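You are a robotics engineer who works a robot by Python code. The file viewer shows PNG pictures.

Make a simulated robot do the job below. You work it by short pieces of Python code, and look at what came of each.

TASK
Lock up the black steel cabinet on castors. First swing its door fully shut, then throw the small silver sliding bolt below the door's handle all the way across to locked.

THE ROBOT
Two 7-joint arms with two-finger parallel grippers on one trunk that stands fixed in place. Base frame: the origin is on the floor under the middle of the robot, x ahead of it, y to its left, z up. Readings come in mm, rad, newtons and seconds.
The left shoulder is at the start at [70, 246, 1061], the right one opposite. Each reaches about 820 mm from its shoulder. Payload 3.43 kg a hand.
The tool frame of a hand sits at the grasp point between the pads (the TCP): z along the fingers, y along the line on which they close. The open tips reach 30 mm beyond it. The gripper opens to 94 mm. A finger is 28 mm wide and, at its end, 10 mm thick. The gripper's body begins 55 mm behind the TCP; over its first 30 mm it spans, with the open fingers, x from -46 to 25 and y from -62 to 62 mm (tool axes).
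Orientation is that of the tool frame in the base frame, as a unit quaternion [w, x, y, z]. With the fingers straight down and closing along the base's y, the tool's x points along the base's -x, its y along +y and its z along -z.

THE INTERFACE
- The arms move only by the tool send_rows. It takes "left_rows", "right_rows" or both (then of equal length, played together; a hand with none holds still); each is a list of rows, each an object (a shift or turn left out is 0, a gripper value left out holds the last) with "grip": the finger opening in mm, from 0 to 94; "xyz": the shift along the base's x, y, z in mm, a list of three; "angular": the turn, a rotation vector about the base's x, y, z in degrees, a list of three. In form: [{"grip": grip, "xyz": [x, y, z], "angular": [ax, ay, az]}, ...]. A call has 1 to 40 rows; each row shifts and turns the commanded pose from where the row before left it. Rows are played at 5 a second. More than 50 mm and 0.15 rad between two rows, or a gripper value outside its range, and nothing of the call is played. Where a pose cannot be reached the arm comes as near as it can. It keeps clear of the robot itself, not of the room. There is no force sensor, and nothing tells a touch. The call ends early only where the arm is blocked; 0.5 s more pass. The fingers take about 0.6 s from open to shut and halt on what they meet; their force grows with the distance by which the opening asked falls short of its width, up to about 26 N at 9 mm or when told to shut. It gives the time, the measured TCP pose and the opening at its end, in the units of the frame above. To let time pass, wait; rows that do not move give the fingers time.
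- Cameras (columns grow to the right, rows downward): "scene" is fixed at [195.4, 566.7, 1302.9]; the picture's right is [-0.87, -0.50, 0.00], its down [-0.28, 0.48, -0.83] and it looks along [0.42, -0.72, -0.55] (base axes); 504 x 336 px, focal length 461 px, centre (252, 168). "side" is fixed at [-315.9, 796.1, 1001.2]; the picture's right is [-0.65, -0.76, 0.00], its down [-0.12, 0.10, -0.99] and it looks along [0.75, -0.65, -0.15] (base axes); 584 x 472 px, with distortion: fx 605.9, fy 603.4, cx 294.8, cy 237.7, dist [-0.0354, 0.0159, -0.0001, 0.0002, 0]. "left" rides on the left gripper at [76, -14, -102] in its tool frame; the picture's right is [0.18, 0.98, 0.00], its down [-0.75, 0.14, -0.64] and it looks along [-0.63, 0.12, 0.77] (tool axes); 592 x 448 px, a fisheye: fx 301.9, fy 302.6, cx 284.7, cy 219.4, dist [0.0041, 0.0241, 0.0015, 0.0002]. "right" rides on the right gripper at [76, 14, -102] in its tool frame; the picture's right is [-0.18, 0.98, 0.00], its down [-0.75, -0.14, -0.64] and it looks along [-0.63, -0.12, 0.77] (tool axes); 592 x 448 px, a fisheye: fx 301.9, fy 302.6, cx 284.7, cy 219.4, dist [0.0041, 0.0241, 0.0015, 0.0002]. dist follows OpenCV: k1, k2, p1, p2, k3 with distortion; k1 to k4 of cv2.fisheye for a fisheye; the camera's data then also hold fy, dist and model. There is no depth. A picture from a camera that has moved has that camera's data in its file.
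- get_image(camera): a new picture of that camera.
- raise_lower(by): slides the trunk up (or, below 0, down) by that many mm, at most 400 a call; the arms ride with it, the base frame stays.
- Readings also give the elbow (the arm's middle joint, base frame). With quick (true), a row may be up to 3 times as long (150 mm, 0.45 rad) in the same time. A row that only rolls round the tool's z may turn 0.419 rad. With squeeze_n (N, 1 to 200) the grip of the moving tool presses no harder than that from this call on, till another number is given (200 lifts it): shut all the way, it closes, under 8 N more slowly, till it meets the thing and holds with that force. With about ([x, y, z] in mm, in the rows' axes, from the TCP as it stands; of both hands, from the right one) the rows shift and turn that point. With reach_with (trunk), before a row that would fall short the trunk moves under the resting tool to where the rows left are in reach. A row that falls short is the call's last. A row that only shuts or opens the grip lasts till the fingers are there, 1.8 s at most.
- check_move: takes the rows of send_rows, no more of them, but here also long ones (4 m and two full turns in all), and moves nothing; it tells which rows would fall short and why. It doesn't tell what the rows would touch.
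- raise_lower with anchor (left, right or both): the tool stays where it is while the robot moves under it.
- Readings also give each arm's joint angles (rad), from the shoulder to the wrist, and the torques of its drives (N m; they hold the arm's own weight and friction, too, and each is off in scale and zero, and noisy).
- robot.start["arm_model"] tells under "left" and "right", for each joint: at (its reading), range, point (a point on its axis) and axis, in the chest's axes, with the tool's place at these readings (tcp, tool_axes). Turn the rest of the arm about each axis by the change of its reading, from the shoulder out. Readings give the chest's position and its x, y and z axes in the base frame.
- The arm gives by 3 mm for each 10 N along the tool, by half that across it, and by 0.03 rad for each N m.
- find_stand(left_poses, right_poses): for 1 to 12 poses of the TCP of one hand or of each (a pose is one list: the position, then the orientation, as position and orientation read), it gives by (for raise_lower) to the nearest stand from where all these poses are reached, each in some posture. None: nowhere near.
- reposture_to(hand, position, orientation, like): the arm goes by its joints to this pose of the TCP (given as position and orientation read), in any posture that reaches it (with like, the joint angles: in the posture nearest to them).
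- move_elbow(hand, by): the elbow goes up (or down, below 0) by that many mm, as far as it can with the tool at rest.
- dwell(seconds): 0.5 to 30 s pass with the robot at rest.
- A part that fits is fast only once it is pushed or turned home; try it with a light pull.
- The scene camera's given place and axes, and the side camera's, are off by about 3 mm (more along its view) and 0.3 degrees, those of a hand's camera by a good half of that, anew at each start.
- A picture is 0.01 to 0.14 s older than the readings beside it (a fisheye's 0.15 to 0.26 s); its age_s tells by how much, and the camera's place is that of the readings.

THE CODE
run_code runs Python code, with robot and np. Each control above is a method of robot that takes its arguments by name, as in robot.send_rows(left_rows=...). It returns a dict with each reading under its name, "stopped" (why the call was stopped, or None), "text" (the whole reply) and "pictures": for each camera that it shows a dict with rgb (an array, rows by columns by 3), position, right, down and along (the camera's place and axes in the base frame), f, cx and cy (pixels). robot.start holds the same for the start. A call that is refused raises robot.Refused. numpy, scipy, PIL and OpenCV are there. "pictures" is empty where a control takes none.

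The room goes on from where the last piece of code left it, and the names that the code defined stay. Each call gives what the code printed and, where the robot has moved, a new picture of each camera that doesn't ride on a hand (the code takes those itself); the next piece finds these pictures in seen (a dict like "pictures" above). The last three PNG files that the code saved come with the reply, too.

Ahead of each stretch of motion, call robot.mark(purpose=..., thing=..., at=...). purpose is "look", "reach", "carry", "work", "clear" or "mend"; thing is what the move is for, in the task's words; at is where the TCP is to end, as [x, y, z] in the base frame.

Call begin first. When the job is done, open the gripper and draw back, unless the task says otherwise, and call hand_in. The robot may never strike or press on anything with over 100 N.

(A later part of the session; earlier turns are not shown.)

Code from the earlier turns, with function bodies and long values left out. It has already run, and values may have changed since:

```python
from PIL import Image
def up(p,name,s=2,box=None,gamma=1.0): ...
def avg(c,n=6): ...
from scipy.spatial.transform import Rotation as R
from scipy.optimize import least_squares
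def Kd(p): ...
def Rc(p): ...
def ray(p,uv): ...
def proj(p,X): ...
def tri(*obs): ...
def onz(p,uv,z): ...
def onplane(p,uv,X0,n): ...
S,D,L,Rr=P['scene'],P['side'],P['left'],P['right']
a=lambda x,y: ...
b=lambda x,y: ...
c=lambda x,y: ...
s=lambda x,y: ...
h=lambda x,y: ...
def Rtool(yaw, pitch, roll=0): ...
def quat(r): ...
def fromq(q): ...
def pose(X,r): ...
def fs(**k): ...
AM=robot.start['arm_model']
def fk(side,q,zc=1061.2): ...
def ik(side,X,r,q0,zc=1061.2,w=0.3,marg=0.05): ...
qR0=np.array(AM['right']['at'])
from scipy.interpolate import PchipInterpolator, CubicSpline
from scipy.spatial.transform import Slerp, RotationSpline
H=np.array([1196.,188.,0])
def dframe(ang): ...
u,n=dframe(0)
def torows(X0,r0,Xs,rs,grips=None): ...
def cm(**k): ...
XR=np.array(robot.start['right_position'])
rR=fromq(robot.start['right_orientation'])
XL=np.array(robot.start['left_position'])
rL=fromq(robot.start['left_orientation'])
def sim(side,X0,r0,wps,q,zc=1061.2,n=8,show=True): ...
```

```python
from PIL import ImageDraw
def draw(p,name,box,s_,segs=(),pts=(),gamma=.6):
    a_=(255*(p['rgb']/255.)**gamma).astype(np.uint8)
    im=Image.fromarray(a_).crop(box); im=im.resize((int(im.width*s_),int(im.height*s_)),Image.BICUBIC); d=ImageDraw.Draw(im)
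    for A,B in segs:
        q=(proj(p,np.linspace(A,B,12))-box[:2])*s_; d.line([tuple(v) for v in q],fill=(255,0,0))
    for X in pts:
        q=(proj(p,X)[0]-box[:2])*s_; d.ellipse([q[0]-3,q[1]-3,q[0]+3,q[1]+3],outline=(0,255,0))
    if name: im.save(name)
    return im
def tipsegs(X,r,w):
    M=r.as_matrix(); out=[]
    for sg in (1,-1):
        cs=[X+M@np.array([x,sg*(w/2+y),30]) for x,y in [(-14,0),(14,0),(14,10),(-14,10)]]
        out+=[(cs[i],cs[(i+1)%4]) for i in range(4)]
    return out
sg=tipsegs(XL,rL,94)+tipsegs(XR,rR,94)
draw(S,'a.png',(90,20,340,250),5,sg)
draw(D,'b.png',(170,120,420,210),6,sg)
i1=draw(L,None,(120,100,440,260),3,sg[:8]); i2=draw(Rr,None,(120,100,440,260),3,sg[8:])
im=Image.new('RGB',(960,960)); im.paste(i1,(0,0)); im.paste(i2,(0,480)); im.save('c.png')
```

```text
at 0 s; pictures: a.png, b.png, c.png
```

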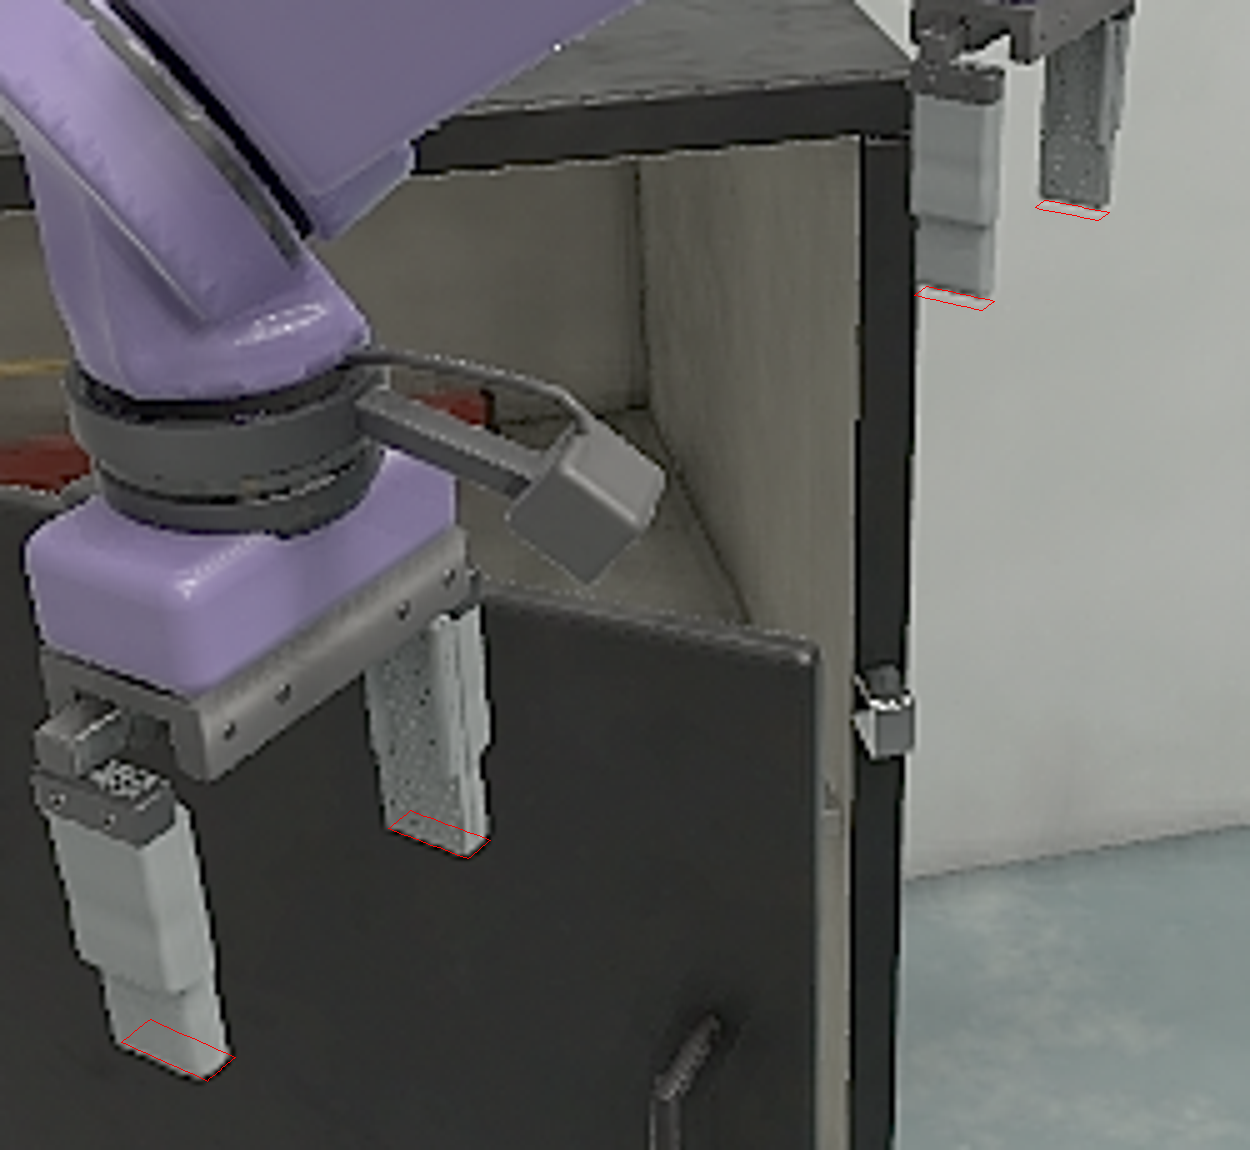

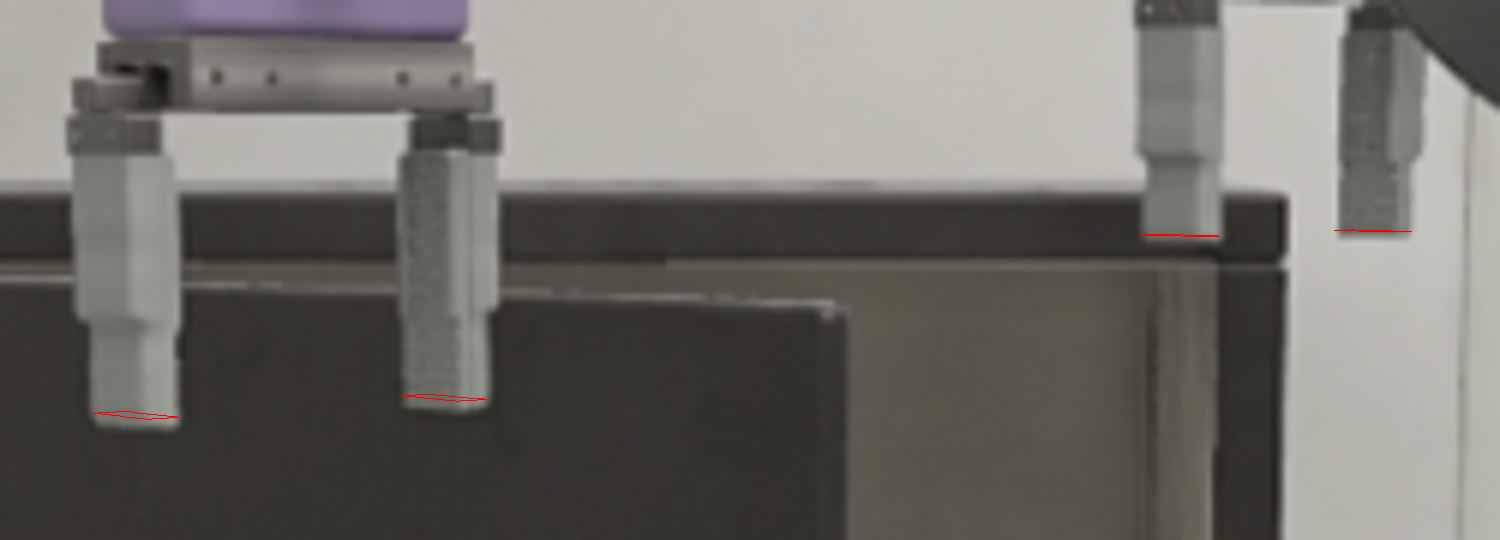

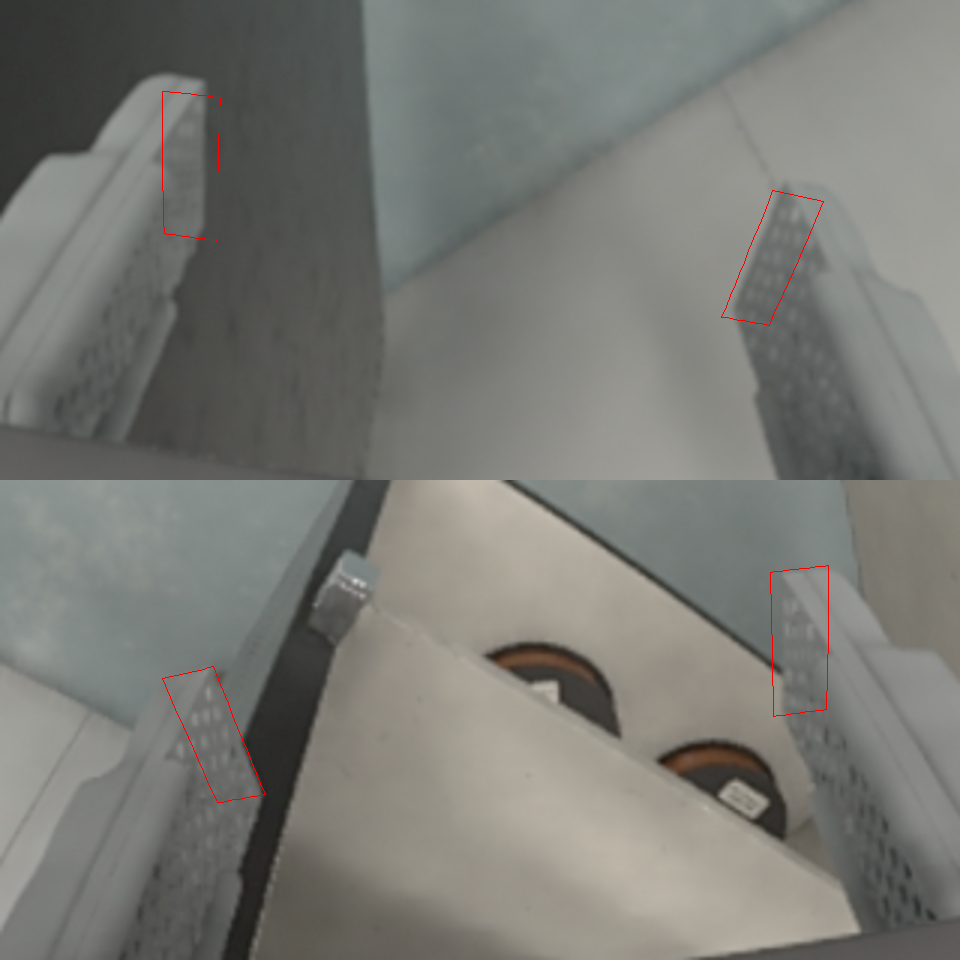

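```python
def pert(p,v):
    q=dict(p); q['position']=np.array(p['position'])+v[:3]; M=R.from_rotvec(np.radians(v[3:6])).as_matrix()
    for k in ('right','down','along'): q[k]=M@np.array(p[k])
    return q
s5=lambda x,y:(90+x/5,20+y/5); d6=lambda x,y:(170+x/6,120+y/6); l8=lambda x,y:(110+x/8,y/8); r8=lambda x,y:(200+x/8,60+y/8); s8=lambda x,y:(230+x/8,120+y/8)
par0=dict(hx=1196,hy=188,yaw=225,ang=35.5,cu=753,cn=-4,cl=-10,zt=978,zb=154,dn=9,du=722,dzt=952,dzb=180,ku=676,kn=47,kz=656,hu=692,hn=47,hzt=808,hzb=708,pu0=722,pu1=745,pn=40,ph=13,hz=241,hz2=880,th=25,dt=18)
names=list(par0)
def frames(g):
    H_=np.array([g['hx'],g['hy'],0])
    def mk(t):
        t=np.radians(t); u=np.array([np.cos(t),np.sin(t),0]); n=np.array([u[1],-u[0],0])
        return lambda a_,b_,z:H_+a_*u+b_*n+np.array([0,0,z])
    return mk(g['yaw']),mk(g['yaw']-g['ang'])
def resid(v,verbose=False):
    g=dict(zip(names,v)); cv=v[len(names):].reshape(4,6); C,Dr=frames(g)
    s_,d_,l_,r_=[pert(p,w) for p,w in zip((S,D,L,Rr),cv)]
    ML,MR=rL.as_matrix(),rR.as_matrix()
    O=[(s_,XL+ML@[14,57,30],s5(208,1082)),(s_,XL+ML@[14,-47,30],s5(468,854)),(s_,XR+MR@[14,57,30],s5(982,297)),(s_,XR+MR@[14,-47,30],s5(1100,210)),
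       (d_,XL+ML@[0,52,30],d6(136,427)),(d_,XL+ML@[0,-52,30],d6(446,407)),(d_,XR+MR@[0,52,30],d6(1183,240)),(d_,XR+MR@[0,-52,30],d6(1375,236)),
       (s_,C(0,0,g['hz']),(42/6,240+490/6)),(d_,C(0,0,g['hz']),(70+238/8,390+278/8)),(d_,C(0,0,g['hz2']),(70+135/8,140+495/8)),
       (s_,C(g['cu'],g['cn'],g['zt']),s5(912,78)),(d_,C(g['cu'],g['cn'],g['zt']),d6(1288,195)),(d_,C(g['cl'],g['cn'],g['zt']),(70+88/8,140+102/8)),
       (s_,C(g['cu'],g['cn'],g['zb']),c(625,630)),(d_,C(g['cu'],g['cn'],g['zb']),a(953,1036)),(d_,C(g['cl'],g['cn'],g['zb']),(70+227/8,390+522/8)),(r_,C(g['cu'],g['cn'],g['zb']),r8(398,118)),
       (s_,C(g['cu']-g['th'],g['cn'],g['zt']-g['th']),s5(861,138)),(d_,C(g['cu']-g['th'],g['cn'],g['zt']-g['th']),d6(1217,263)),(r_,C(g['cu']-g['th'],g['cn'],g['zb']+g['th']),r8(455,175)),
       (s_,Dr(g['du'],g['dn'],g['dzt']),s5(810,662)),(s_,Dr(g['du'],g['dn']-g['dt'],g['dzt']),s5(821,640)),(d_,Dr(g['du'],g['dn'],g['dzt']),d6(830,306)),(d_,Dr(g['du'],g['dn']-g['dt'],g['dzt']),d6(850,305)),
       (l_,Dr(g['du'],g['dn'],g['dzb']),l8(1010,18)),
       (s_,Dr(g['ku'],g['kn'],g['kz']),c(222,735)),(d_,Dr(g['ku'],g['kn'],g['kz']),b(146,780)),(l_,Dr(g['ku'],g['kn'],g['kz']),l8(825,275)),
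       (s_,Dr(g['hu'],g['hn'],g['hzt']),c(265,235)),(d_,Dr(g['hu'],g['hn'],g['hzt']),b(198,140)),(l_,Dr(g['hu'],g['hn'],g['hzt']),l8(520,285)),
       (s_,Dr(g['hu'],g['dn'],g['hzt']),c(338,120)),(d_,Dr(g['hu'],g['dn'],g['hzt']),b(305,118)),(l_,Dr(g['hu'],g['dn'],g['hzt']),l8(150,325)),
       (s_,Dr(g['hu'],g['dn'],g['hzb']),c(350,470)),(d_,Dr(g['hu'],g['dn'],g['hzb']),b(305,540)),
       (s_,C(g['pu0'],g['pn'],g['kz']+g['ph']),s8(280,338)),(s_,C(g['pu1'],g['pn'],g['kz']+g['ph']),s8(345,325)),(s_,C(g['pu0'],g['pn'],g['kz']-g['ph']),s8(280,415)),(s_,C(g['pu1'],g['pn'],g['kz']-g['ph']),s8(345,400)),
       (d_,C(g['pu0'],g['pn'],g['kz']+g['ph']),b(925,350)),(d_,C(g['pu1'],g['pn'],g['kz']+g['ph']),b(1005,350)),(d_,C(g['pu0'],g['pn'],g['kz']-g['ph']),b(925,457)),(d_,C(g['pu1'],g['pn'],g['kz']-g['ph']),b(1005,457)),
       (r_,C(g['pu0'],g['pn'],g['kz']+g['ph']),r8(350,608)),(r_,C(g['pu1'],g['pn'],g['kz']+g['ph']),r8(260,560)),(r_,C(g['pu0'],g['pn'],g['kz']-g['ph']),r8(372,557)),(r_,C(g['pu1'],g['pn'],g['kz']-g['ph']),r8(290,505)),
       (r_,C(g['pu0'],g['cn'],g['kz']+g['ph']),r8(255,765)),(r_,C(g['pu1'],g['cn'],g['kz']+g['ph']),r8(180,705))]
    res=[(proj(p,X)[0]-uv)/0.7 for p,X,uv in O]
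    def ln(p,A,B,uv):
        o,d=ray(p,uv); nn=np.cross(A-o,B-o); return np.array([p['f']*d@nn/np.linalg.norm(nn)/0.7])
    for uv in [s(0,210),s(280,184),s(520,164)]: res.append(ln(s_,C(0,g['cn'],g['zt']-g['th']),C(700,g['cn'],g['zt']-g['th']),uv))
    for uv in [s(0,300),s(200,339),s5(490,585)]: res.append(ln(s_,Dr(0,g['dn']-g['dt'],g['dzt']),Dr(700,g['dn']-g['dt'],g['dzt']),uv))
    for uv in [(70+275/8,390+500/8),(70+555/8,390+655/8)]: res.append(ln(d_,Dr(0,g['dn'],g['dzb']),Dr(700,g['dn'],g['dzb']),uv))
    for uv in [h(480,200),h(492,380)]: res.append(ln(l_,Dr(0,g['dn'],g['dzb']),Dr(700,g['dn'],g['dzb']),uv))
    for uv in [r8(500,205),r8(800,385),h(760,328)]: res.append(ln(r_,C(0,g['cn'],g['zb']+g['th']),C(700,g['cn'],g['zb']+g['th']),uv))
    if verbose: print([np.round(x*.7,1).tolist() for x in res])
    pri=(cv/np.array([[3,3,3,.3,.3,.3]]*2+[[1.8,1.8,1.8,.25,.25,.25]]*2)).ravel()
    return np.r_[np.concatenate(res),pri]
v0=np.r_[[par0[k] for k in names],np.zeros(24)].astype(float)
sol=least_squares(resid,v0,loss='soft_l1',x_scale='jac')
cov=np.linalg.inv(sol.jac.T@sol.jac); G=dict(zip(names,sol.x))
print({k:(round(G[k],1),round(np.sqrt(cov[i,i]),1)) for i,k in enumerate(names)})
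CV=sol.x[len(names):].reshape(4,6); print(np.round(CV,2).tolist()); resid(sol.x,True);
```

```text
{'hx': (np.float64(1181.0), np.float64(8.7)), 'hy': (np.float64(196.5), np.float64(3.6)), 'yaw': (np.float64(225.0), np.float64(0.3)), 'ang': (np.float64(35.1), np.float64(0.4)), 'cu': (np.float64(743.5), np.float64(4.4)), 'cn': (np.float64(-4.3), np.float64(9.1)), 'cl': (np.float64(-10.9), np.float64(4.2)), 'zt': (np.float64(982.1), np.float64(1.4)), 'zb': (np.float64(163.8), np.float64(3.5)), 'dn': (np.float64(7.8), np.float64(5.2)), 'du': (np.float64(714.4), np.float64(7.9)), 'dzt': (np.float64(955.4), np.float64(1.0)), 'dzb': (np.float64(186.3), np.float64(4.9)), 'ku': (np.float64(665.6), np.float64(7.8)), 'kn': (np.float64(46.4), np.float64(5.2)), 'kz': (np.float64(660.3), np.float64(1.6)), 'hu': (np.float64(681.1), np.float64(7.8)), 'hn': (np.float64(47.9), np.float64(5.3)), 'hzt': (np.float64(811.6), np.float64(1.3)), 'hzb': (np.float64(711.0), np.float64(1.9)), 'pu0': (np.float64(716.9), np.float64(4.3)), 'pu1': (np.float64(737.8), np.float64(4.3)), 'pn': (np.float64(34.0), np.float64(9.1)), 'ph': (np.float64(15.3), np.float64(0.8)), 'hz': (np.float64(254.9), np.float64(6.3)), 'hz2': (np.float64(858.7), np.float64(2.5)), 'th': (np.float64(26.4), np.float64(1.2)), 'dt': (np.float64(10.8), np.float64(1.8))}
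[[1.6, -2.53, -0.26, 0.23, 0.13, -0.03], [1.0, 0.04, 0.98, 0.03, -0.12, -0.01], [2.29, 2.02, -0.77, 0.1, -0.06, 0.08], [0.76, -0.01, 0.75, 0.02, -0.03, -0.12]]
[[-0.7, -0.8], [-0.2, 0.0], [0.0, 1.0], [-0.1, 0.3], [0.4, -0.4], [0.0, -0.1], [-0.1, 0.3], [-0.0, 0.2], [-0.2, 0.1], [0.0, 0.0], [0.1, -0.0], [1.6, -1.3], [-0.5, -0.1], [-0.0, 0.2], [-0.9, -0.1], [-0.4, 0.2], [0.1, -0.2], [0.3, 0.1], [0.1, -0.5], [0.1, -0.5], [-0.2, -0.7], [-0.1, -0.0], [0.3, 0.7], [-0.5, -0.0], [-0.1, -0.1], [-0.2, -0.3], [0.3, -0.1], [0.2, 0.1], [0.3, 0.3], [-0.2, 0.7], [-0.8, 0.1], [-0.6, -0.7], [0.4, -0.9], [0.2, -0.2], [1.2, 0.9], [0.2, -0.6], [0.3, 0.4], [0.1, -0.5], [0.0, -0.1], [-0.1, 0.0], [-0.3, 0.7], [1.1, 0.6], [-0.2, 0.7], [0.9, -0.5], [-0.5, -0.4], [0.7, 0.9], [0.2, 0.2], [0.1, -0.5], [-0.8, -0.3], [0.6, -0.4], [-1.4, 0.9], [-0.9], [-1.0], [-0.5], [-0.2], [0.0], [0.9], [-0.0], [-0.0], [-0.1], [0.2], [-0.7], [0.2], [0.5]]
at 0 s; pictures: none, as the robot has not moved
```

```python
def DF(ang):
    t=np.radians(G['yaw']-ang); u=np.array([np.cos(t),np.sin(t),0]); n=np.array([u[1],-u[0],0]); return u,n
H=np.array([G['hx'],G['hy'],0]); EZ=np.array([0,0,1.])
def DP(ang,u_,n_,z): u,n=DF(ang); return H+u_*u+n_*n+z*EZ
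TIP=np.array([[x,y,30] for x in(-14,14) for y in(-10,10)],float)
def pushpose(ang,r,gap=0,u_=682,z=915):
    u,n=DF(ang); M=r.as_matrix(); dep=max((TIP-[0,0,30])@M.T@(-n))
    return DP(ang,u_,G['dn']+gap+dep,z)-M@np.array([0,0,30.])
A0=G['ang']
def smooth(t): return t*t*(3-2*t)
def spline_path(X0,r0,wps,N,ease=True):
    Xs=np.array([X0]+[w[0] for w in wps],float); rs=R.concatenate([r0]+[w[1] for w in wps])
    dl=np.maximum(np.linalg.norm(np.diff(Xs,axis=0),axis=1),300*(rs[1:]*rs[:-1].inv()).magnitude())
    tt=np.r_[0,np.cumsum(dl)]/dl.sum(); t=np.linspace(0,1,N+1)[1:]
    if ease: t=0.35*t+0.65*smooth(t)
    t=np.clip(t,0,1)
    cs=CubicSpline(tt,Xs,bc_type='natural'); 
    rv=CubicSpline(tt,(rs*r0.inv()).as_rotvec(),bc_type='natural')
    return list(cs(t)),[R.from_rotvec(v)*r0 for v in rv(t)]
def handpts(w=0):
    pts=[]
    for z in (30,10,-10,-30,-50): pts+=[[x,y,z] for x in(-14,14) for y in(-w/2-(10 if z>0 else 16),w/2+(10 if z>0 else 16))]
    for z in (-55,-85,-110): pts+=[[x,y,z] for x in np.linspace(-46,25,4) for y in np.linspace(-62,62,7)]
    for z in (-130,-160,-190): pts+=[[45*np.cos(t),45*np.sin(t),z] for t in np.linspace(0,6.28,12)]
    pts+=[[76+x,14+y,-112+z] for x in(-22,22) for y in(-20,20) for z in(-22,22)]
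    return np.array(pts,float)
def boxd(Pn,ang,lo,hi):
    u,n=DF(ang); Q=np.c_[(Pn-H)@u,(Pn-H)@n,Pn[:,2]]
    return np.linalg.norm(np.maximum(np.maximum(np.array(lo)-Q,Q-np.array(hi)),0),axis=1)
def clear(X,r,ang,w=0):
    Pn=X+handpts(w)@r.as_matrix().T
    dd=boxd(Pn,ang,[0,G['dn']-12,186],[G['du'],G['dn'],956])
    return dd[:20].min(),dd[20:].min(),boxd(Pn,ang,[673,0,703],[689,55,819]).min(),boxd(Pn,0,[-11,-450,160],[744,G['cn'],982]).min()
def plan(y0,p0,p1,NA=18,NB=22,aend=1.5):
    r_a=Rtool(y0,p0,180)
    Xc=pushpose(A0,r_a,gap=12)
    wps=[(np.array([470,-50,990.]),Rtool(y0*.3,75,180)),(np.array([448,70,965.]),Rtool(y0*.8,p0+8,180)),(pushpose(A0,r_a,gap=22,u_=705),Rtool(y0,p0+2,180)),(Xc,r_a)]
    XA,RA=spline_path(XR,rR,wps,NA)
    XB=[];RB=[];AB=[]
    t=np.linspace(0,1,NB+1)[1:]; t=0.3*t+0.7*smooth(t)
    for ti in t:
        ang=(A0+1)+(aend-A0-1)*ti; r=Rtool(y0+(-45-y0)*ti,p0+(p1-p0)*ti,180)
        XB.append(pushpose(ang,r)); RB.append(r); AB.append(ang)
    return XA,RA,XB,RB,AB
XLend=XL+[-20,130,0]
def leftpath(N,n0=10):
    return [XL+(XLend-XL)*smooth(min(1,(i+1)/n0)) for i in range(N)]
for y0,p0,p1 in [(-10,45,25),(-15,45,25),(-20,50,25),(-10,35,20),(-25,50,20)]:
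    XA,RA,XB,RB,AB=plan(y0,p0,p1)
    rows=torows(XR,rR,XA+XB,RA+RB,[0]*40); lrows=torows(XL,rL,leftpath(40),[rL]*40)
    print(y0,p0,p1,cm(right_rows=rows,left_rows=lrows))
    print(' max step',max(np.linalg.norm(r['xyz']) for r in rows),max(np.linalg.norm(r['angular']) for r in rows))
    print(' clear A',np.min([clear(X,r,A0) for X,r in zip(XA,RA)],0),'B',np.min([clear(X,r,a_) for X,r,a_ in zip(XB,RB,AB)],0))
```

```text
-10 45 25 every row is in reach
 max step 29.7798768404964 5.378879432500165
 clear A [  0.   42.   85.7 124.4] B [ 0.  39.5 83.3 30.2]
-15 45 25 every row is in reach
 max step 30.23663364943013 5.5630761311645145
 clear A [  0.   43.6  85.6 124.4] B [ 0.  40.8 83.3 30.2]
-20 50 25 every row is in reach
 max step 30.41758432097721 4.6062574998273
 clear A [  0.   44.6  86.6 124.7] B [ 0.  42.5 83.3 30.2]
-10 35 20 every row is in reach
 max step 32.18210392475837 6.549210398349767
 clear A [  1.6  44.   83.9 125.9] B [ 0.  40.3 82.8 30.2]
-25 50 20 every row is in reach
 max step 30.78327407997468 4.954381955409646
 clear A [  0.   46.5  86.5 124.7] B [ 0.  44.1 82.8 30.2]
at 0 s; pictures: scene, side
```

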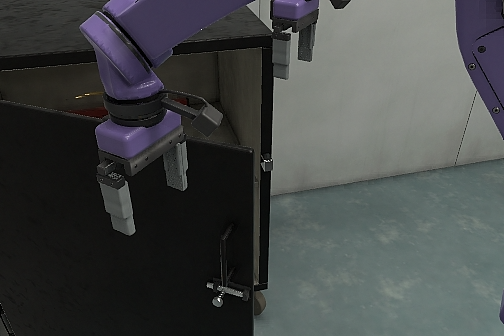

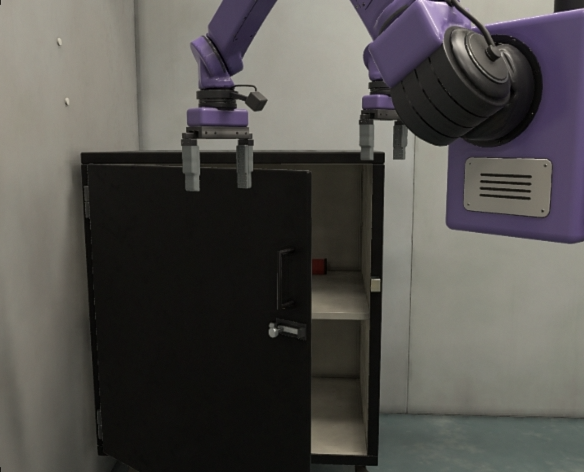

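```python
def plan(y0,p0,p1,NA=17,NB=22,aend=1.5):
    r_a=Rtool(y0,p0,180)
    Xc=pushpose(A0,r_a,gap=12)
    wps=[(np.array([470,-40,1000.]),Rtool(y0*.3,76,180)),(np.array([447,85,985.]),Rtool(y0*.75,p0+10,180)),(pushpose(A0,r_a,gap=30,u_=705,z=925),Rtool(y0,p0+3,180)),(Xc,r_a)]
    XA,RA=spline_path(XR,rR,wps,NA)
    XB=[];RB=[];AB=[]
    t=np.linspace(0,1,NB+1)[1:]; t=0.3*t+0.7*smooth(t)
    for ti in t:
        ang=(A0+1)+(aend-A0-1)*ti; r=Rtool(y0+(-45-y0)*ti,p0+(p1-p0)*ti,180)
        XB.append(pushpose(ang,r)); RB.append(r); AB.append(ang)
    return XA,RA,XB,RB,AB
XA,RA,XB,RB,AB=plan(-20,48,20)
for X,r in zip(XA,RA): print(X,np.array(clear(X,r,A0)))
rows=torows(XR,rR,XA+XB,RA+RB,[0]*39); lrows=torows(XL,rL,leftpath(39),[rL]*39)
print(cm(right_rows=rows,left_rows=lrows)); print(XB[-1])
for pk in (0,10):
  for zr in (915,945,975):
    rk=Rtool(-45,pk,180); Xk=DP(0,G['ku'],G['kn'],zr)-rk.apply([0,0,21])
    u,n=DF(0)
    Xs=XA[2::3]+[XA[-1]]+XB[1::2]+[Xk+60*n,Xk,Xk+40*u,Xk+40*u+120*n]; Rs=RA[2::3]+[RA[-1]]+RB[1::2]+[rk]*4
    rows=torows(XR,rR,Xs,Rs,[0]*len(Xs)); lrows=torows(XL,rL,[XLend]*len(Xs),[rL]*len(Xs))
    print(pk,zr,len(Xs),cm(right_rows=rows,left_rows=lrows))
q=sim('right',XR,rR,list(zip(Xs,Rs)),qR0,n=2)
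```

```text
[ 543.6 -194.1  998.1] [257.7 226.8 302.4 125.5]
[ 535.8 -180.   997.9] [242.5 212.6 289.4 139.3]
[ 526.1 -162.1  997.6] [223.5 195.1 273.3 157.4]
[ 514.9 -141.1  997.4] [201.5 175.4 255.3 179.4]
[ 502.9 -117.5  997.4] [177.  154.9 236.3 204.5]
[490.8 -91.8 997.7] [150.7 135.2 217.5 232.3]
[479.2 -64.7 998.6] [123.8 118.5 200.1 261.8]
[ 468.9  -36.6 1000.2] [ 97.  107.5 185.3 292.3]
[ 460.5   -8.1 1002.1] [ 71.  102.5 173.7 323.1]
[ 454.1   21.1 1001.8] [ 46.4 101.8 163.9 353.2]
[449.7  51.  997.2] [ 25.3 100.7 154.2 381.9]
[447.2  81.3 986.7] [ 12.8  96.5 142.5 408.7]
[446.8 110.1 970.9] [ 12.1  88.1 125.7 432.3]
[451.3 128.7 955.7] [ 28.2  79.1 109.1 441.7]
[461.7 132.2 945.5] [ 29.3  67.1  96.7 436.3]
[474.5 125.7 940.2] [ 20.6  54.1  89.6 422.3]
[484.6 118.9 937.3] [ 12.   44.9  86.6 410.2]
every row is in reach
[ 657.7 -243.8  925.3]
0 915 21 right hand would fall short: row 5 (row 5: the arm would meet the robot's body; short by 4.0 mm and 0.017 rad; another posture of the arm reaches the last pose; with reach_with the robot looks for a place from which the rows are in reach)
0 945 21 right hand would fall short: row 5 (row 5: the arm would meet the robot's body; short by 4.0 mm and 0.017 rad; another posture of the arm reaches the last pose; with reach_with the robot looks for a place from which the rows are in reach)
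0 975 21 right hand would fall short: row 5 (row 5: the arm would meet the robot's body; short by 4.0 mm and 0.017 rad; another posture of the arm reaches the last pose; with reach_with the robot looks for a place from which the rows are in reach)
10 915 21 right hand would fall short: row 5 (row 5: the arm would meet the robot's body; short by 4.0 mm and 0.017 rad; another posture of the arm reaches the last pose; with reach_with the robot looks for a place from which the rows are in reach)
10 945 21 right hand would fall short: row 5 (row 5: the arm would meet the robot's body; short by 4.0 mm and 0.017 rad; another posture of the arm reaches the last pose; with reach_with the robot looks for a place from which the rows are in reach)
10 975 21 right hand would fall short: row 5 (row 5: the arm would meet the robot's body; short by 4.0 mm and 0.017 rad; another posture of the arm reaches the last pose; with reach_with the robot looks for a place from which the rows are in reach)
[ 526.1 -162.1  997.6] err 0.0 [2.26, 0.61, 1.03, 1.63, 1.56, 1.71, -2.81] elbow [ 273.8 -392.  1210.2]
[490.8 -91.8 997.7] err 0.0 [2.27, 0.53, 1.12, 1.78, 1.53, 1.62, -2.48] elbow [ 280.3 -369.1 1221.4]
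[ 460.5   -8.1 1002.1] err 0.0 [2.3, 0.32, 1.2, 1.83, 1.43, 1.56, -2.08] elbow [ 289.4 -310.9 1242.1]
[447.2  81.3 986.7] err 0.0 [2.32, -0.04, 1.22, 1.69, 1.29, 1.58, -1.73] elbow [ 289.1 -207.6 1249.7]
[461.7 132.2 945.5] err 0.0 [2.24, -0.31, 1.15, 1.47, 1.19, 1.63, -1.61] elbow [ 287.9 -131.9 1217.6]
[484.6 118.9 937.3] err 0.0 [2.22, -0.3, 1.09, 1.47, 1.15, 1.59, -1.59] elbow [ 292.9 -136.3 1213.7]
[487.2 101.6 936.9] err 0.0 [2.24, -0.26, 1.08, 1.53, 1.13, 1.59, -1.55] elbow [ 293.6 -146.1 1219.3]
[491.8  73.3 936.1] err 0.0 [2.26, -0.21, 1.05, 1.61, 1.1, 1.59, -1.5] elbow [ 294.  -161.4 1227.6]
[499.9  36.6 935.1] err 0.0 [2.29, -0.15, 1.0, 1.7, 1.05, 1.58, -1.44] elbow [ 293.6 -179.7 1236.1]
[512.3  -5.8 933.9] err 0.0 [2.32, -0.08, 0.93, 1.78, 1.0, 1.58, -1.38] elbow [ 292.8 -198.8 1243.3]
[529.3 -51.  932.5] err 0.0 [2.34, -0.03, 0.84, 1.84, 0.94, 1.57, -1.33] elbow [ 292.3 -216.7 1247.6]
[550.7 -96.3 931. ] err 0.0 [2.34, 0.02, 0.75, 1.86, 0.88, 1.55, -1.29] elbow [ 293.4 -231.8 1248.1]
[ 575.2 -138.9  929.5] err 0.0 [2.33, 0.05, 0.66, 1.84, 0.82, 1.53, -1.26] elbow [ 296.8 -243.3 1244.4]
[ 600.8 -176.6  928.1] err 0.0 [2.3, 0.07, 0.58, 1.78, 0.78, 1.51, -1.25] elbow [ 302.6 -251.1 1237. ]
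[ 625.1 -207.6  926.8] err 0.0 [2.27, 0.08, 0.51, 1.71, 0.74, 1.49, -1.25] elbow [ 309.6 -255.9 1227.2]
[ 645.  -230.4  925.9] err 0.0 [2.23, 0.09, 0.47, 1.63, 0.72, 1.48, -1.25] elbow [ 316.2 -258.5 1217.1]
[ 657.7 -243.8  925.3] err 0.0 [2.2, 0.09, 0.45, 1.57, 0.71, 1.47, -1.26] elbow [ 320.7 -259.5 1209.7]
[ 620.6 -184.3  978.6] err 0.0 [2.33, -0.1, 0.48, 1.67, 0.72, 1.67, -1.26] elbow [ 296.  -204.5 1240.8]
[ 663.  -226.8  978.6] err 0.0 [2.27, -0.02, 0.41, 1.56, 0.68, 1.56, -1.27] elbow [ 310.  -228.7 1226. ]
[ 634.8 -255.   978.6] err 0.0 [2.35, 0.04, 0.38, 1.73, 0.63, 1.57, -1.2] elbow [ 296.1 -247.3 1245.4]
[ 549.9 -170.2  978.6] err 0.0 [2.46, -0.12, 0.55, 1.92, 0.74, 1.79, -1.18] elbow [ 269.8 -196.9 1267.8]
at 0 s; pictures: scene, side
```

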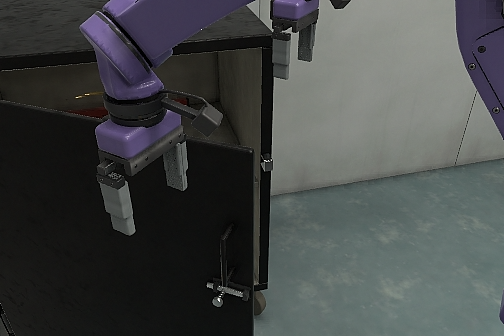

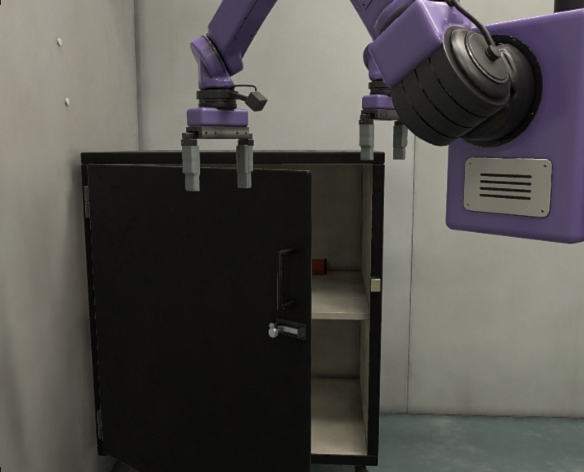

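```python
def plan(y0,p0,p1,NA=17,NB=22,aend=1.5,extra=0):
    r_a=Rtool(y0,p0,180)
    Xc=pushpose(A0,r_a,gap=12)
    wps=[(np.array([478,-40,1006.]),Rtool(y0*.3,78,180)),(np.array([452,85,1000.]),Rtool(y0*.7,p0+10,180)),(pushpose(A0,r_a,gap=28+extra,u_=703,z=932),Rtool(y0*.95,p0+3,180)),(Xc,r_a)]
    XA,RA=spline_path(XR,rR,wps,NA)
    XB=[];RB=[];AB=[]
    t=np.linspace(0,1,NB+1)[1:]; t=0.3*t+0.7*smooth(t)
    for ti in t:
        ang=(A0+1)+(aend-A0-1)*ti; r=Rtool(y0+(-45-y0)*ti,p0+(p1-p0)*ti,180)
        XB.append(pushpose(ang,r)); RB.append(r); AB.append(ang)
    return XA,RA,XB,RB,AB
def cms(**k): return cm(**k)[:150]
for y0,p0 in [(-20,55),(-25,58),(-15,52)]:
  for extra in (0,15):
    XA,RA,XB,RB,AB=plan(y0,p0,20,extra=extra)
    rows=torows(XR,rR,XA+XB,RA+RB,[0]*39); lrows=torows(XL,rL,leftpath(39),[rL]*39)
    print(y0,p0,extra,cms(right_rows=rows,left_rows=lrows),np.min([clear(X,r,A0) for X,r in zip(XA[:-1],RA)],0),np.min([clear(X,r,a_) for X,r,a_ in zip(XB,RB,AB)],0))
XA,RA,XB,RB,AB=plan(-20,55,20)
for pk in (0,10):
  for zr in (915,945,975):
    rk=Rtool(-45,pk,180); Xk=DP(0,G['ku'],G['kn'],zr)-rk.apply([0,0,21])
    u,n=DF(0)
    Xs=XA+XB[1::2]+[Xk+60*n,Xk,Xk+40*u,Xk+40*u+120*n]; Rs=RA+RB[1::2]+[rk]*4
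    rows=torows(XR,rR,Xs,Rs,[0]*len(Xs)); lrows=torows(XL,rL,leftpath(len(Xs)),[rL]*len(Xs))
    print(pk,zr,len(Xs),cms(right_rows=rows,left_rows=lrows))
```

```text
-20 55 0 every row is in reach [ 15.2  53.3  93.6 125.3] [ 0.  41.2 82.8 30.2]
-20 55 15 every row is in reach [ 17.1  52.8  92.4 126. ] [ 0.  41.2 82.8 30.2]
-25 58 0 every row is in reach [ 14.7  54.4  94.2 125.5] [ 0.  42.8 82.8 30.2]
-25 58 15 every row is in reach [ 16.1  54.1  93.1 126.2] [ 0.  42.8 82.8 30.2]
-15 52 0 every row is in reach [ 15.8  52.   92.9 125.1] [ 0.  39.6 82.8 30.2]
-15 52 15 every row is in reach [ 18.4  51.2  91.7 125.8] [ 0.  39.6 82.8 30.2]
0 915 32 every row is in reach
0 945 32 every row is in reach
0 975 32 every row is in reach
10 915 32 every row is in reach
10 945 32 every row is in reach
10 975 32 every row is in reach
at 0 s; pictures: scene, side
```

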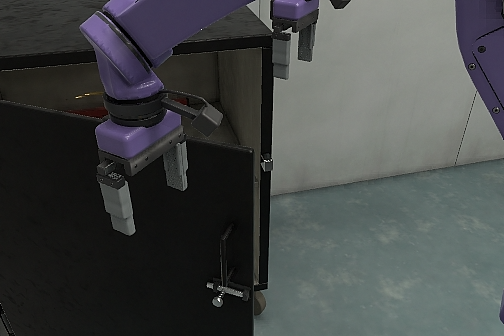

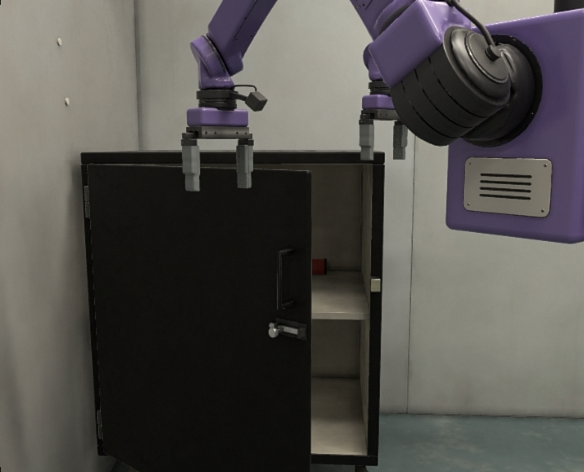

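```python
XA,RA,XB,RB,AB=plan(-20,55,20,extra=5)
gr=[max(0,94-12*(i+1)) for i in range(len(XA))]
rows=torows(XR,rR,XA,RA,gr); lrows=torows(XL,rL,leftpath(len(XA)),[rL]*len(XA))
robot.mark(purpose='reach',thing="the cabinet's door",at=[float(v) for v in XA[-1]])
res=robot.send_rows(right_rows=rows,left_rows=lrows)
print(res['text']); print(XA[-1],quat(RA[-1]))
curX,curR=XA[-1],RA[-1]
log=[res]
R1=avg('right',3); up(R1,'a.png',2,gamma=.6)
S1=avg('scene',3); D1=avg('side',3); up(S1,'b.png',3,gamma=.6)
```

```text
clock: 4.0
left_position: [523.8, 351.5, 956.3]
left_orientation: [0.001, 0.0, 1.0, 0.0]
left_width: 94.0
left_joint angles: [2.667, 0.253, -0.086, 1.628, 0.112, -1.199, 0.25]
left_joint torques: [13.78, -3.72, 0.51, -6.56, -0.18, 0.01, 0.06]
left_elbow: [223.7, 320.2, 1296.8]
right_position: [487.2, 117.5, 939.8]
right_orientation: [0.295, 0.164, 0.94, -0.052]
right_width: 0.1
right_joint angles: [2.21, -0.255, 1.105, 1.435, 1.265, 1.546, -1.669]
right_joint torques: [12.36, 5.94, 5.07, -3.86, -0.6, -0.25, -0.14]
right_elbow: [296.7, -144.7, 1214.1]
left joints allow a turn about the tool's z of: [4.014, -3.142]
right joints allow a turn about the tool's z of: [5.934, -1.222]
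trunk travel left (down, up): [-641.0, 199.0]
chest position: [0.8, 0.1, 1061.2]
chest axes: [[1.0, 0.0, -0.0002], [0.0, 1.0, 0.0], [0.0002, 0.0, 1.0]]
[487.2 118.4 939.6] [0.2961374027275428, 0.16561121050749114, 0.939227847276016, -0.05221701409779438]
at 4 s; pictures: scene, side, a.png, b.png
```

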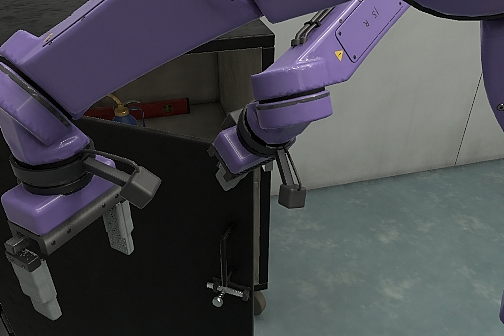

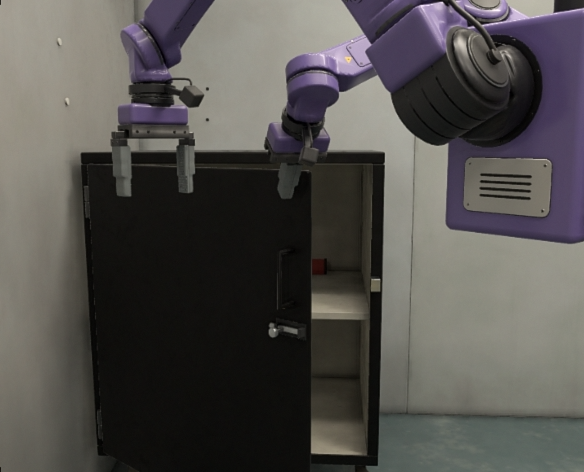

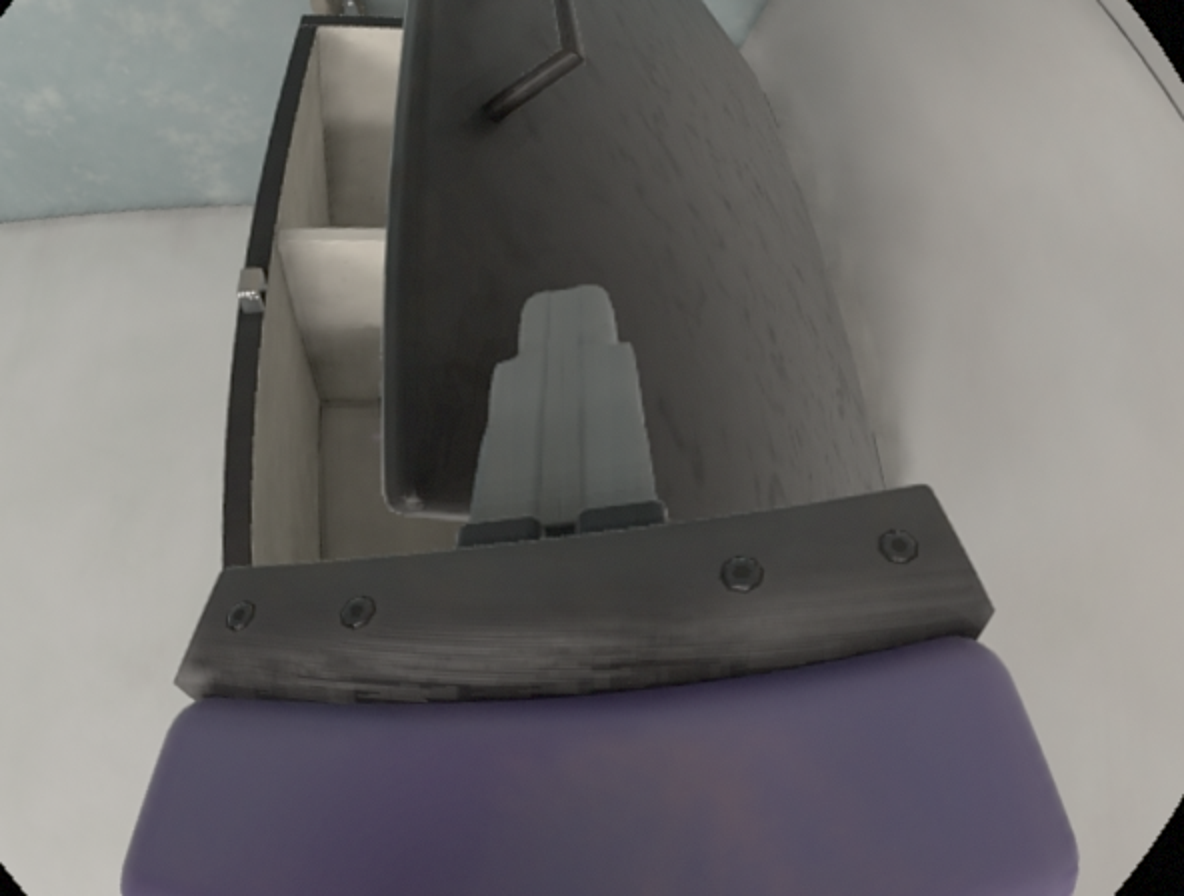

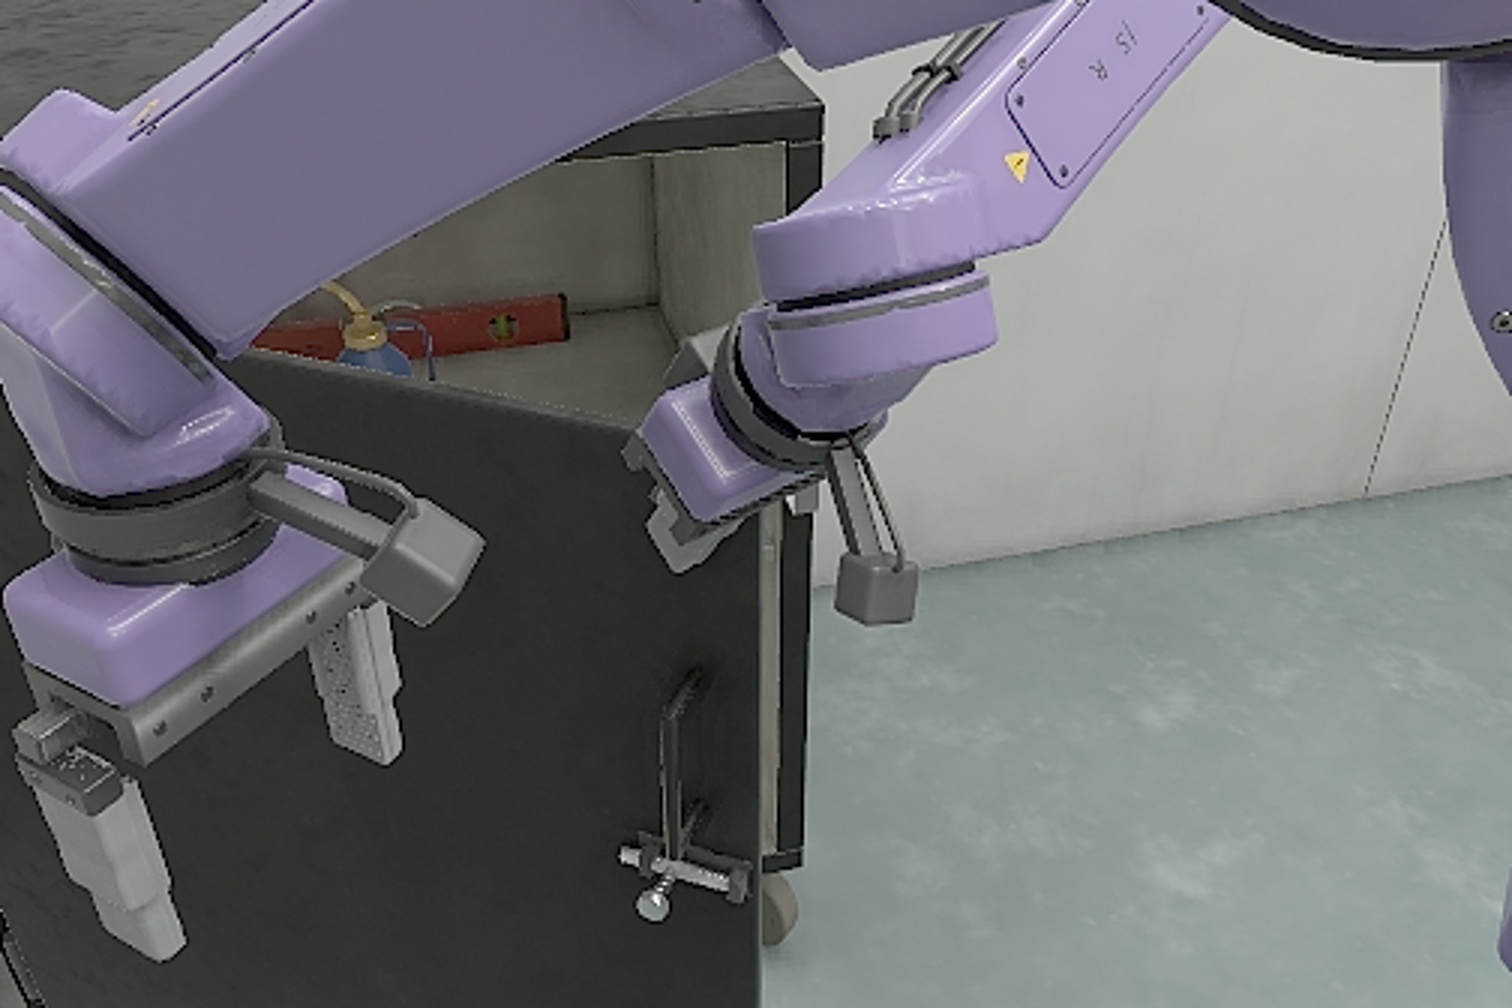

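```python
def boxsegs(F,lo,hi):
    import itertools
    cs=list(itertools.product(*zip(lo,hi))); out=[]
    for i,A in enumerate(cs):
        for B in cs[i+1:]:
            if sum(x!=y for x,y in zip(A,B))==1: out.append((F(*A),F(*B)))
    return out
def model(ang):
    Fd=lambda a_,b_,z:DP(ang,a_,b_,z); Fc=lambda a_,b_,z:DP(0,a_,b_,z)
    sg=boxsegs(Fd,[0,G['dn']-G['dt'],G['dzb']],[G['du'],G['dn'],G['dzt']])+boxsegs(Fd,[G['hu'],G['dn'],G['hzb']],[G['hu']+.01,G['hn'],G['hzt']])
    sg+=boxsegs(Fc,[G['cu']-G['th'],G['cn'],G['zb']],[G['cu'],G['cn']+.01,G['zt']])+boxsegs(Fc,[G['pu0'],G['cn'],G['kz']-G['ph']],[G['pu1'],G['pn'],G['kz']+G['ph']])
    return sg,[Fd(G['ku'],G['kn'],G['kz'])]
draw(R1,'a.png',(90,0,470,300),3.5,*model(A0))
up(R1,'b.png',10,box=(105,120,150,170),gamma=.6)
```

```text
at 4 s; pictures: a.png, b.png
```

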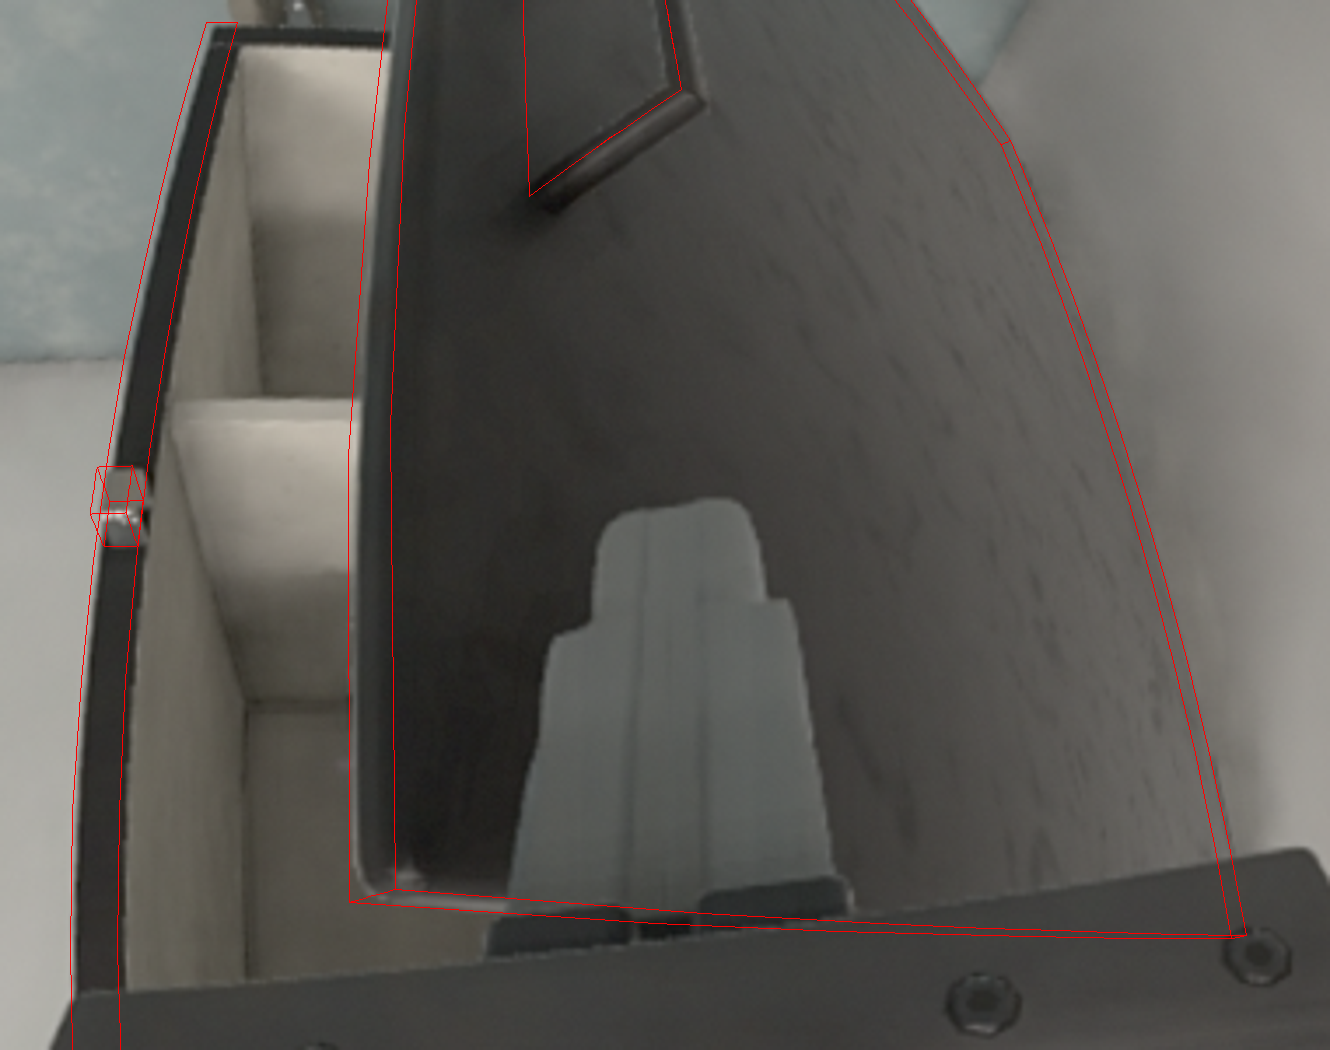

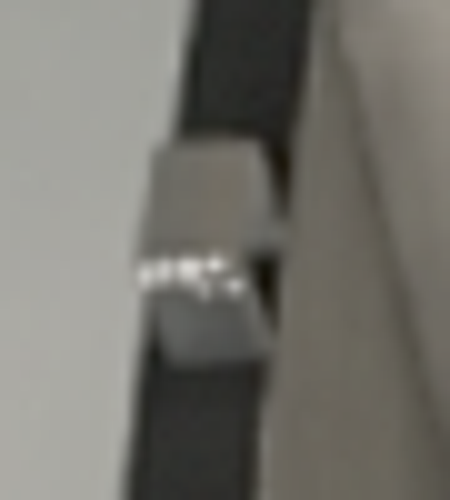

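```python
XA_,RA_,XB,RB,AB=plan(-20,55,20,NB=26,aend=1.5,extra=5)
rows=torows(curX,curR,XB,RB)
print(cms(right_rows=rows))
robot.mark(purpose='work',thing="the cabinet's door",at=[float(v) for v in XB[-1]])
res=robot.send_rows(right_rows=rows); log.append(res)
print(res['text']); print(XB[-1],quat(RB[-1]))
curX,curR=XB[-1],RB[-1]
R2=avg('right',4); S2=avg('scene',4); D2=avg('side',4)
up(R2,'a.png',2,gamma=.6); up(S2,'b.png',6,box=(170,0,340,200),gamma=.6); up(D2,'c.png',6,box=(290,130,420,330),gamma=.6)
```

```text
every row is in reach
clock: 9.6
left_position: [523.7, 351.4, 956.4]
left_orientation: [0.001, 0.0, 1.0, 0.0]
left_width: 94.0
left_joint angles: [2.667, 0.253, -0.086, 1.628, 0.112, -1.199, 0.25]
left_joint torques: [13.89, -3.95, 0.46, -6.53, -0.2, 0.05, 0.05]
left_elbow: [223.7, 320.2, 1296.8]
right_position: [656.5, -245.4, 924.3]
right_orientation: [0.53, 0.312, 0.758, -0.218]
right_width: 0.1
right_joint angles: [2.211, 0.066, 0.421, 1.576, 0.749, 1.436, -1.234]
right_joint torques: [16.36, -0.2, 2.02, -4.49, -0.74, 0.02, -0.18]
right_elbow: [318.4, -253.9, 1212.4]
right joints allow a turn about the tool's z of: [5.585, -1.92]
trunk travel left (down, up): [-641.0, 199.0]
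chest position: [0.8, 0.0, 1061.2]
chest axes: [[1.0, 0.0, -0.0002], [0.0, 1.0, 0.0], [0.0002, 0.0, 1.0]]
[ 657.7 -243.8  925.3] [-0.5299155298754944, -0.3134759159373913, -0.7567978077333787, 0.2194981993865548]
at 10 s; pictures: scene, side, a.png, b.png, c.png
```

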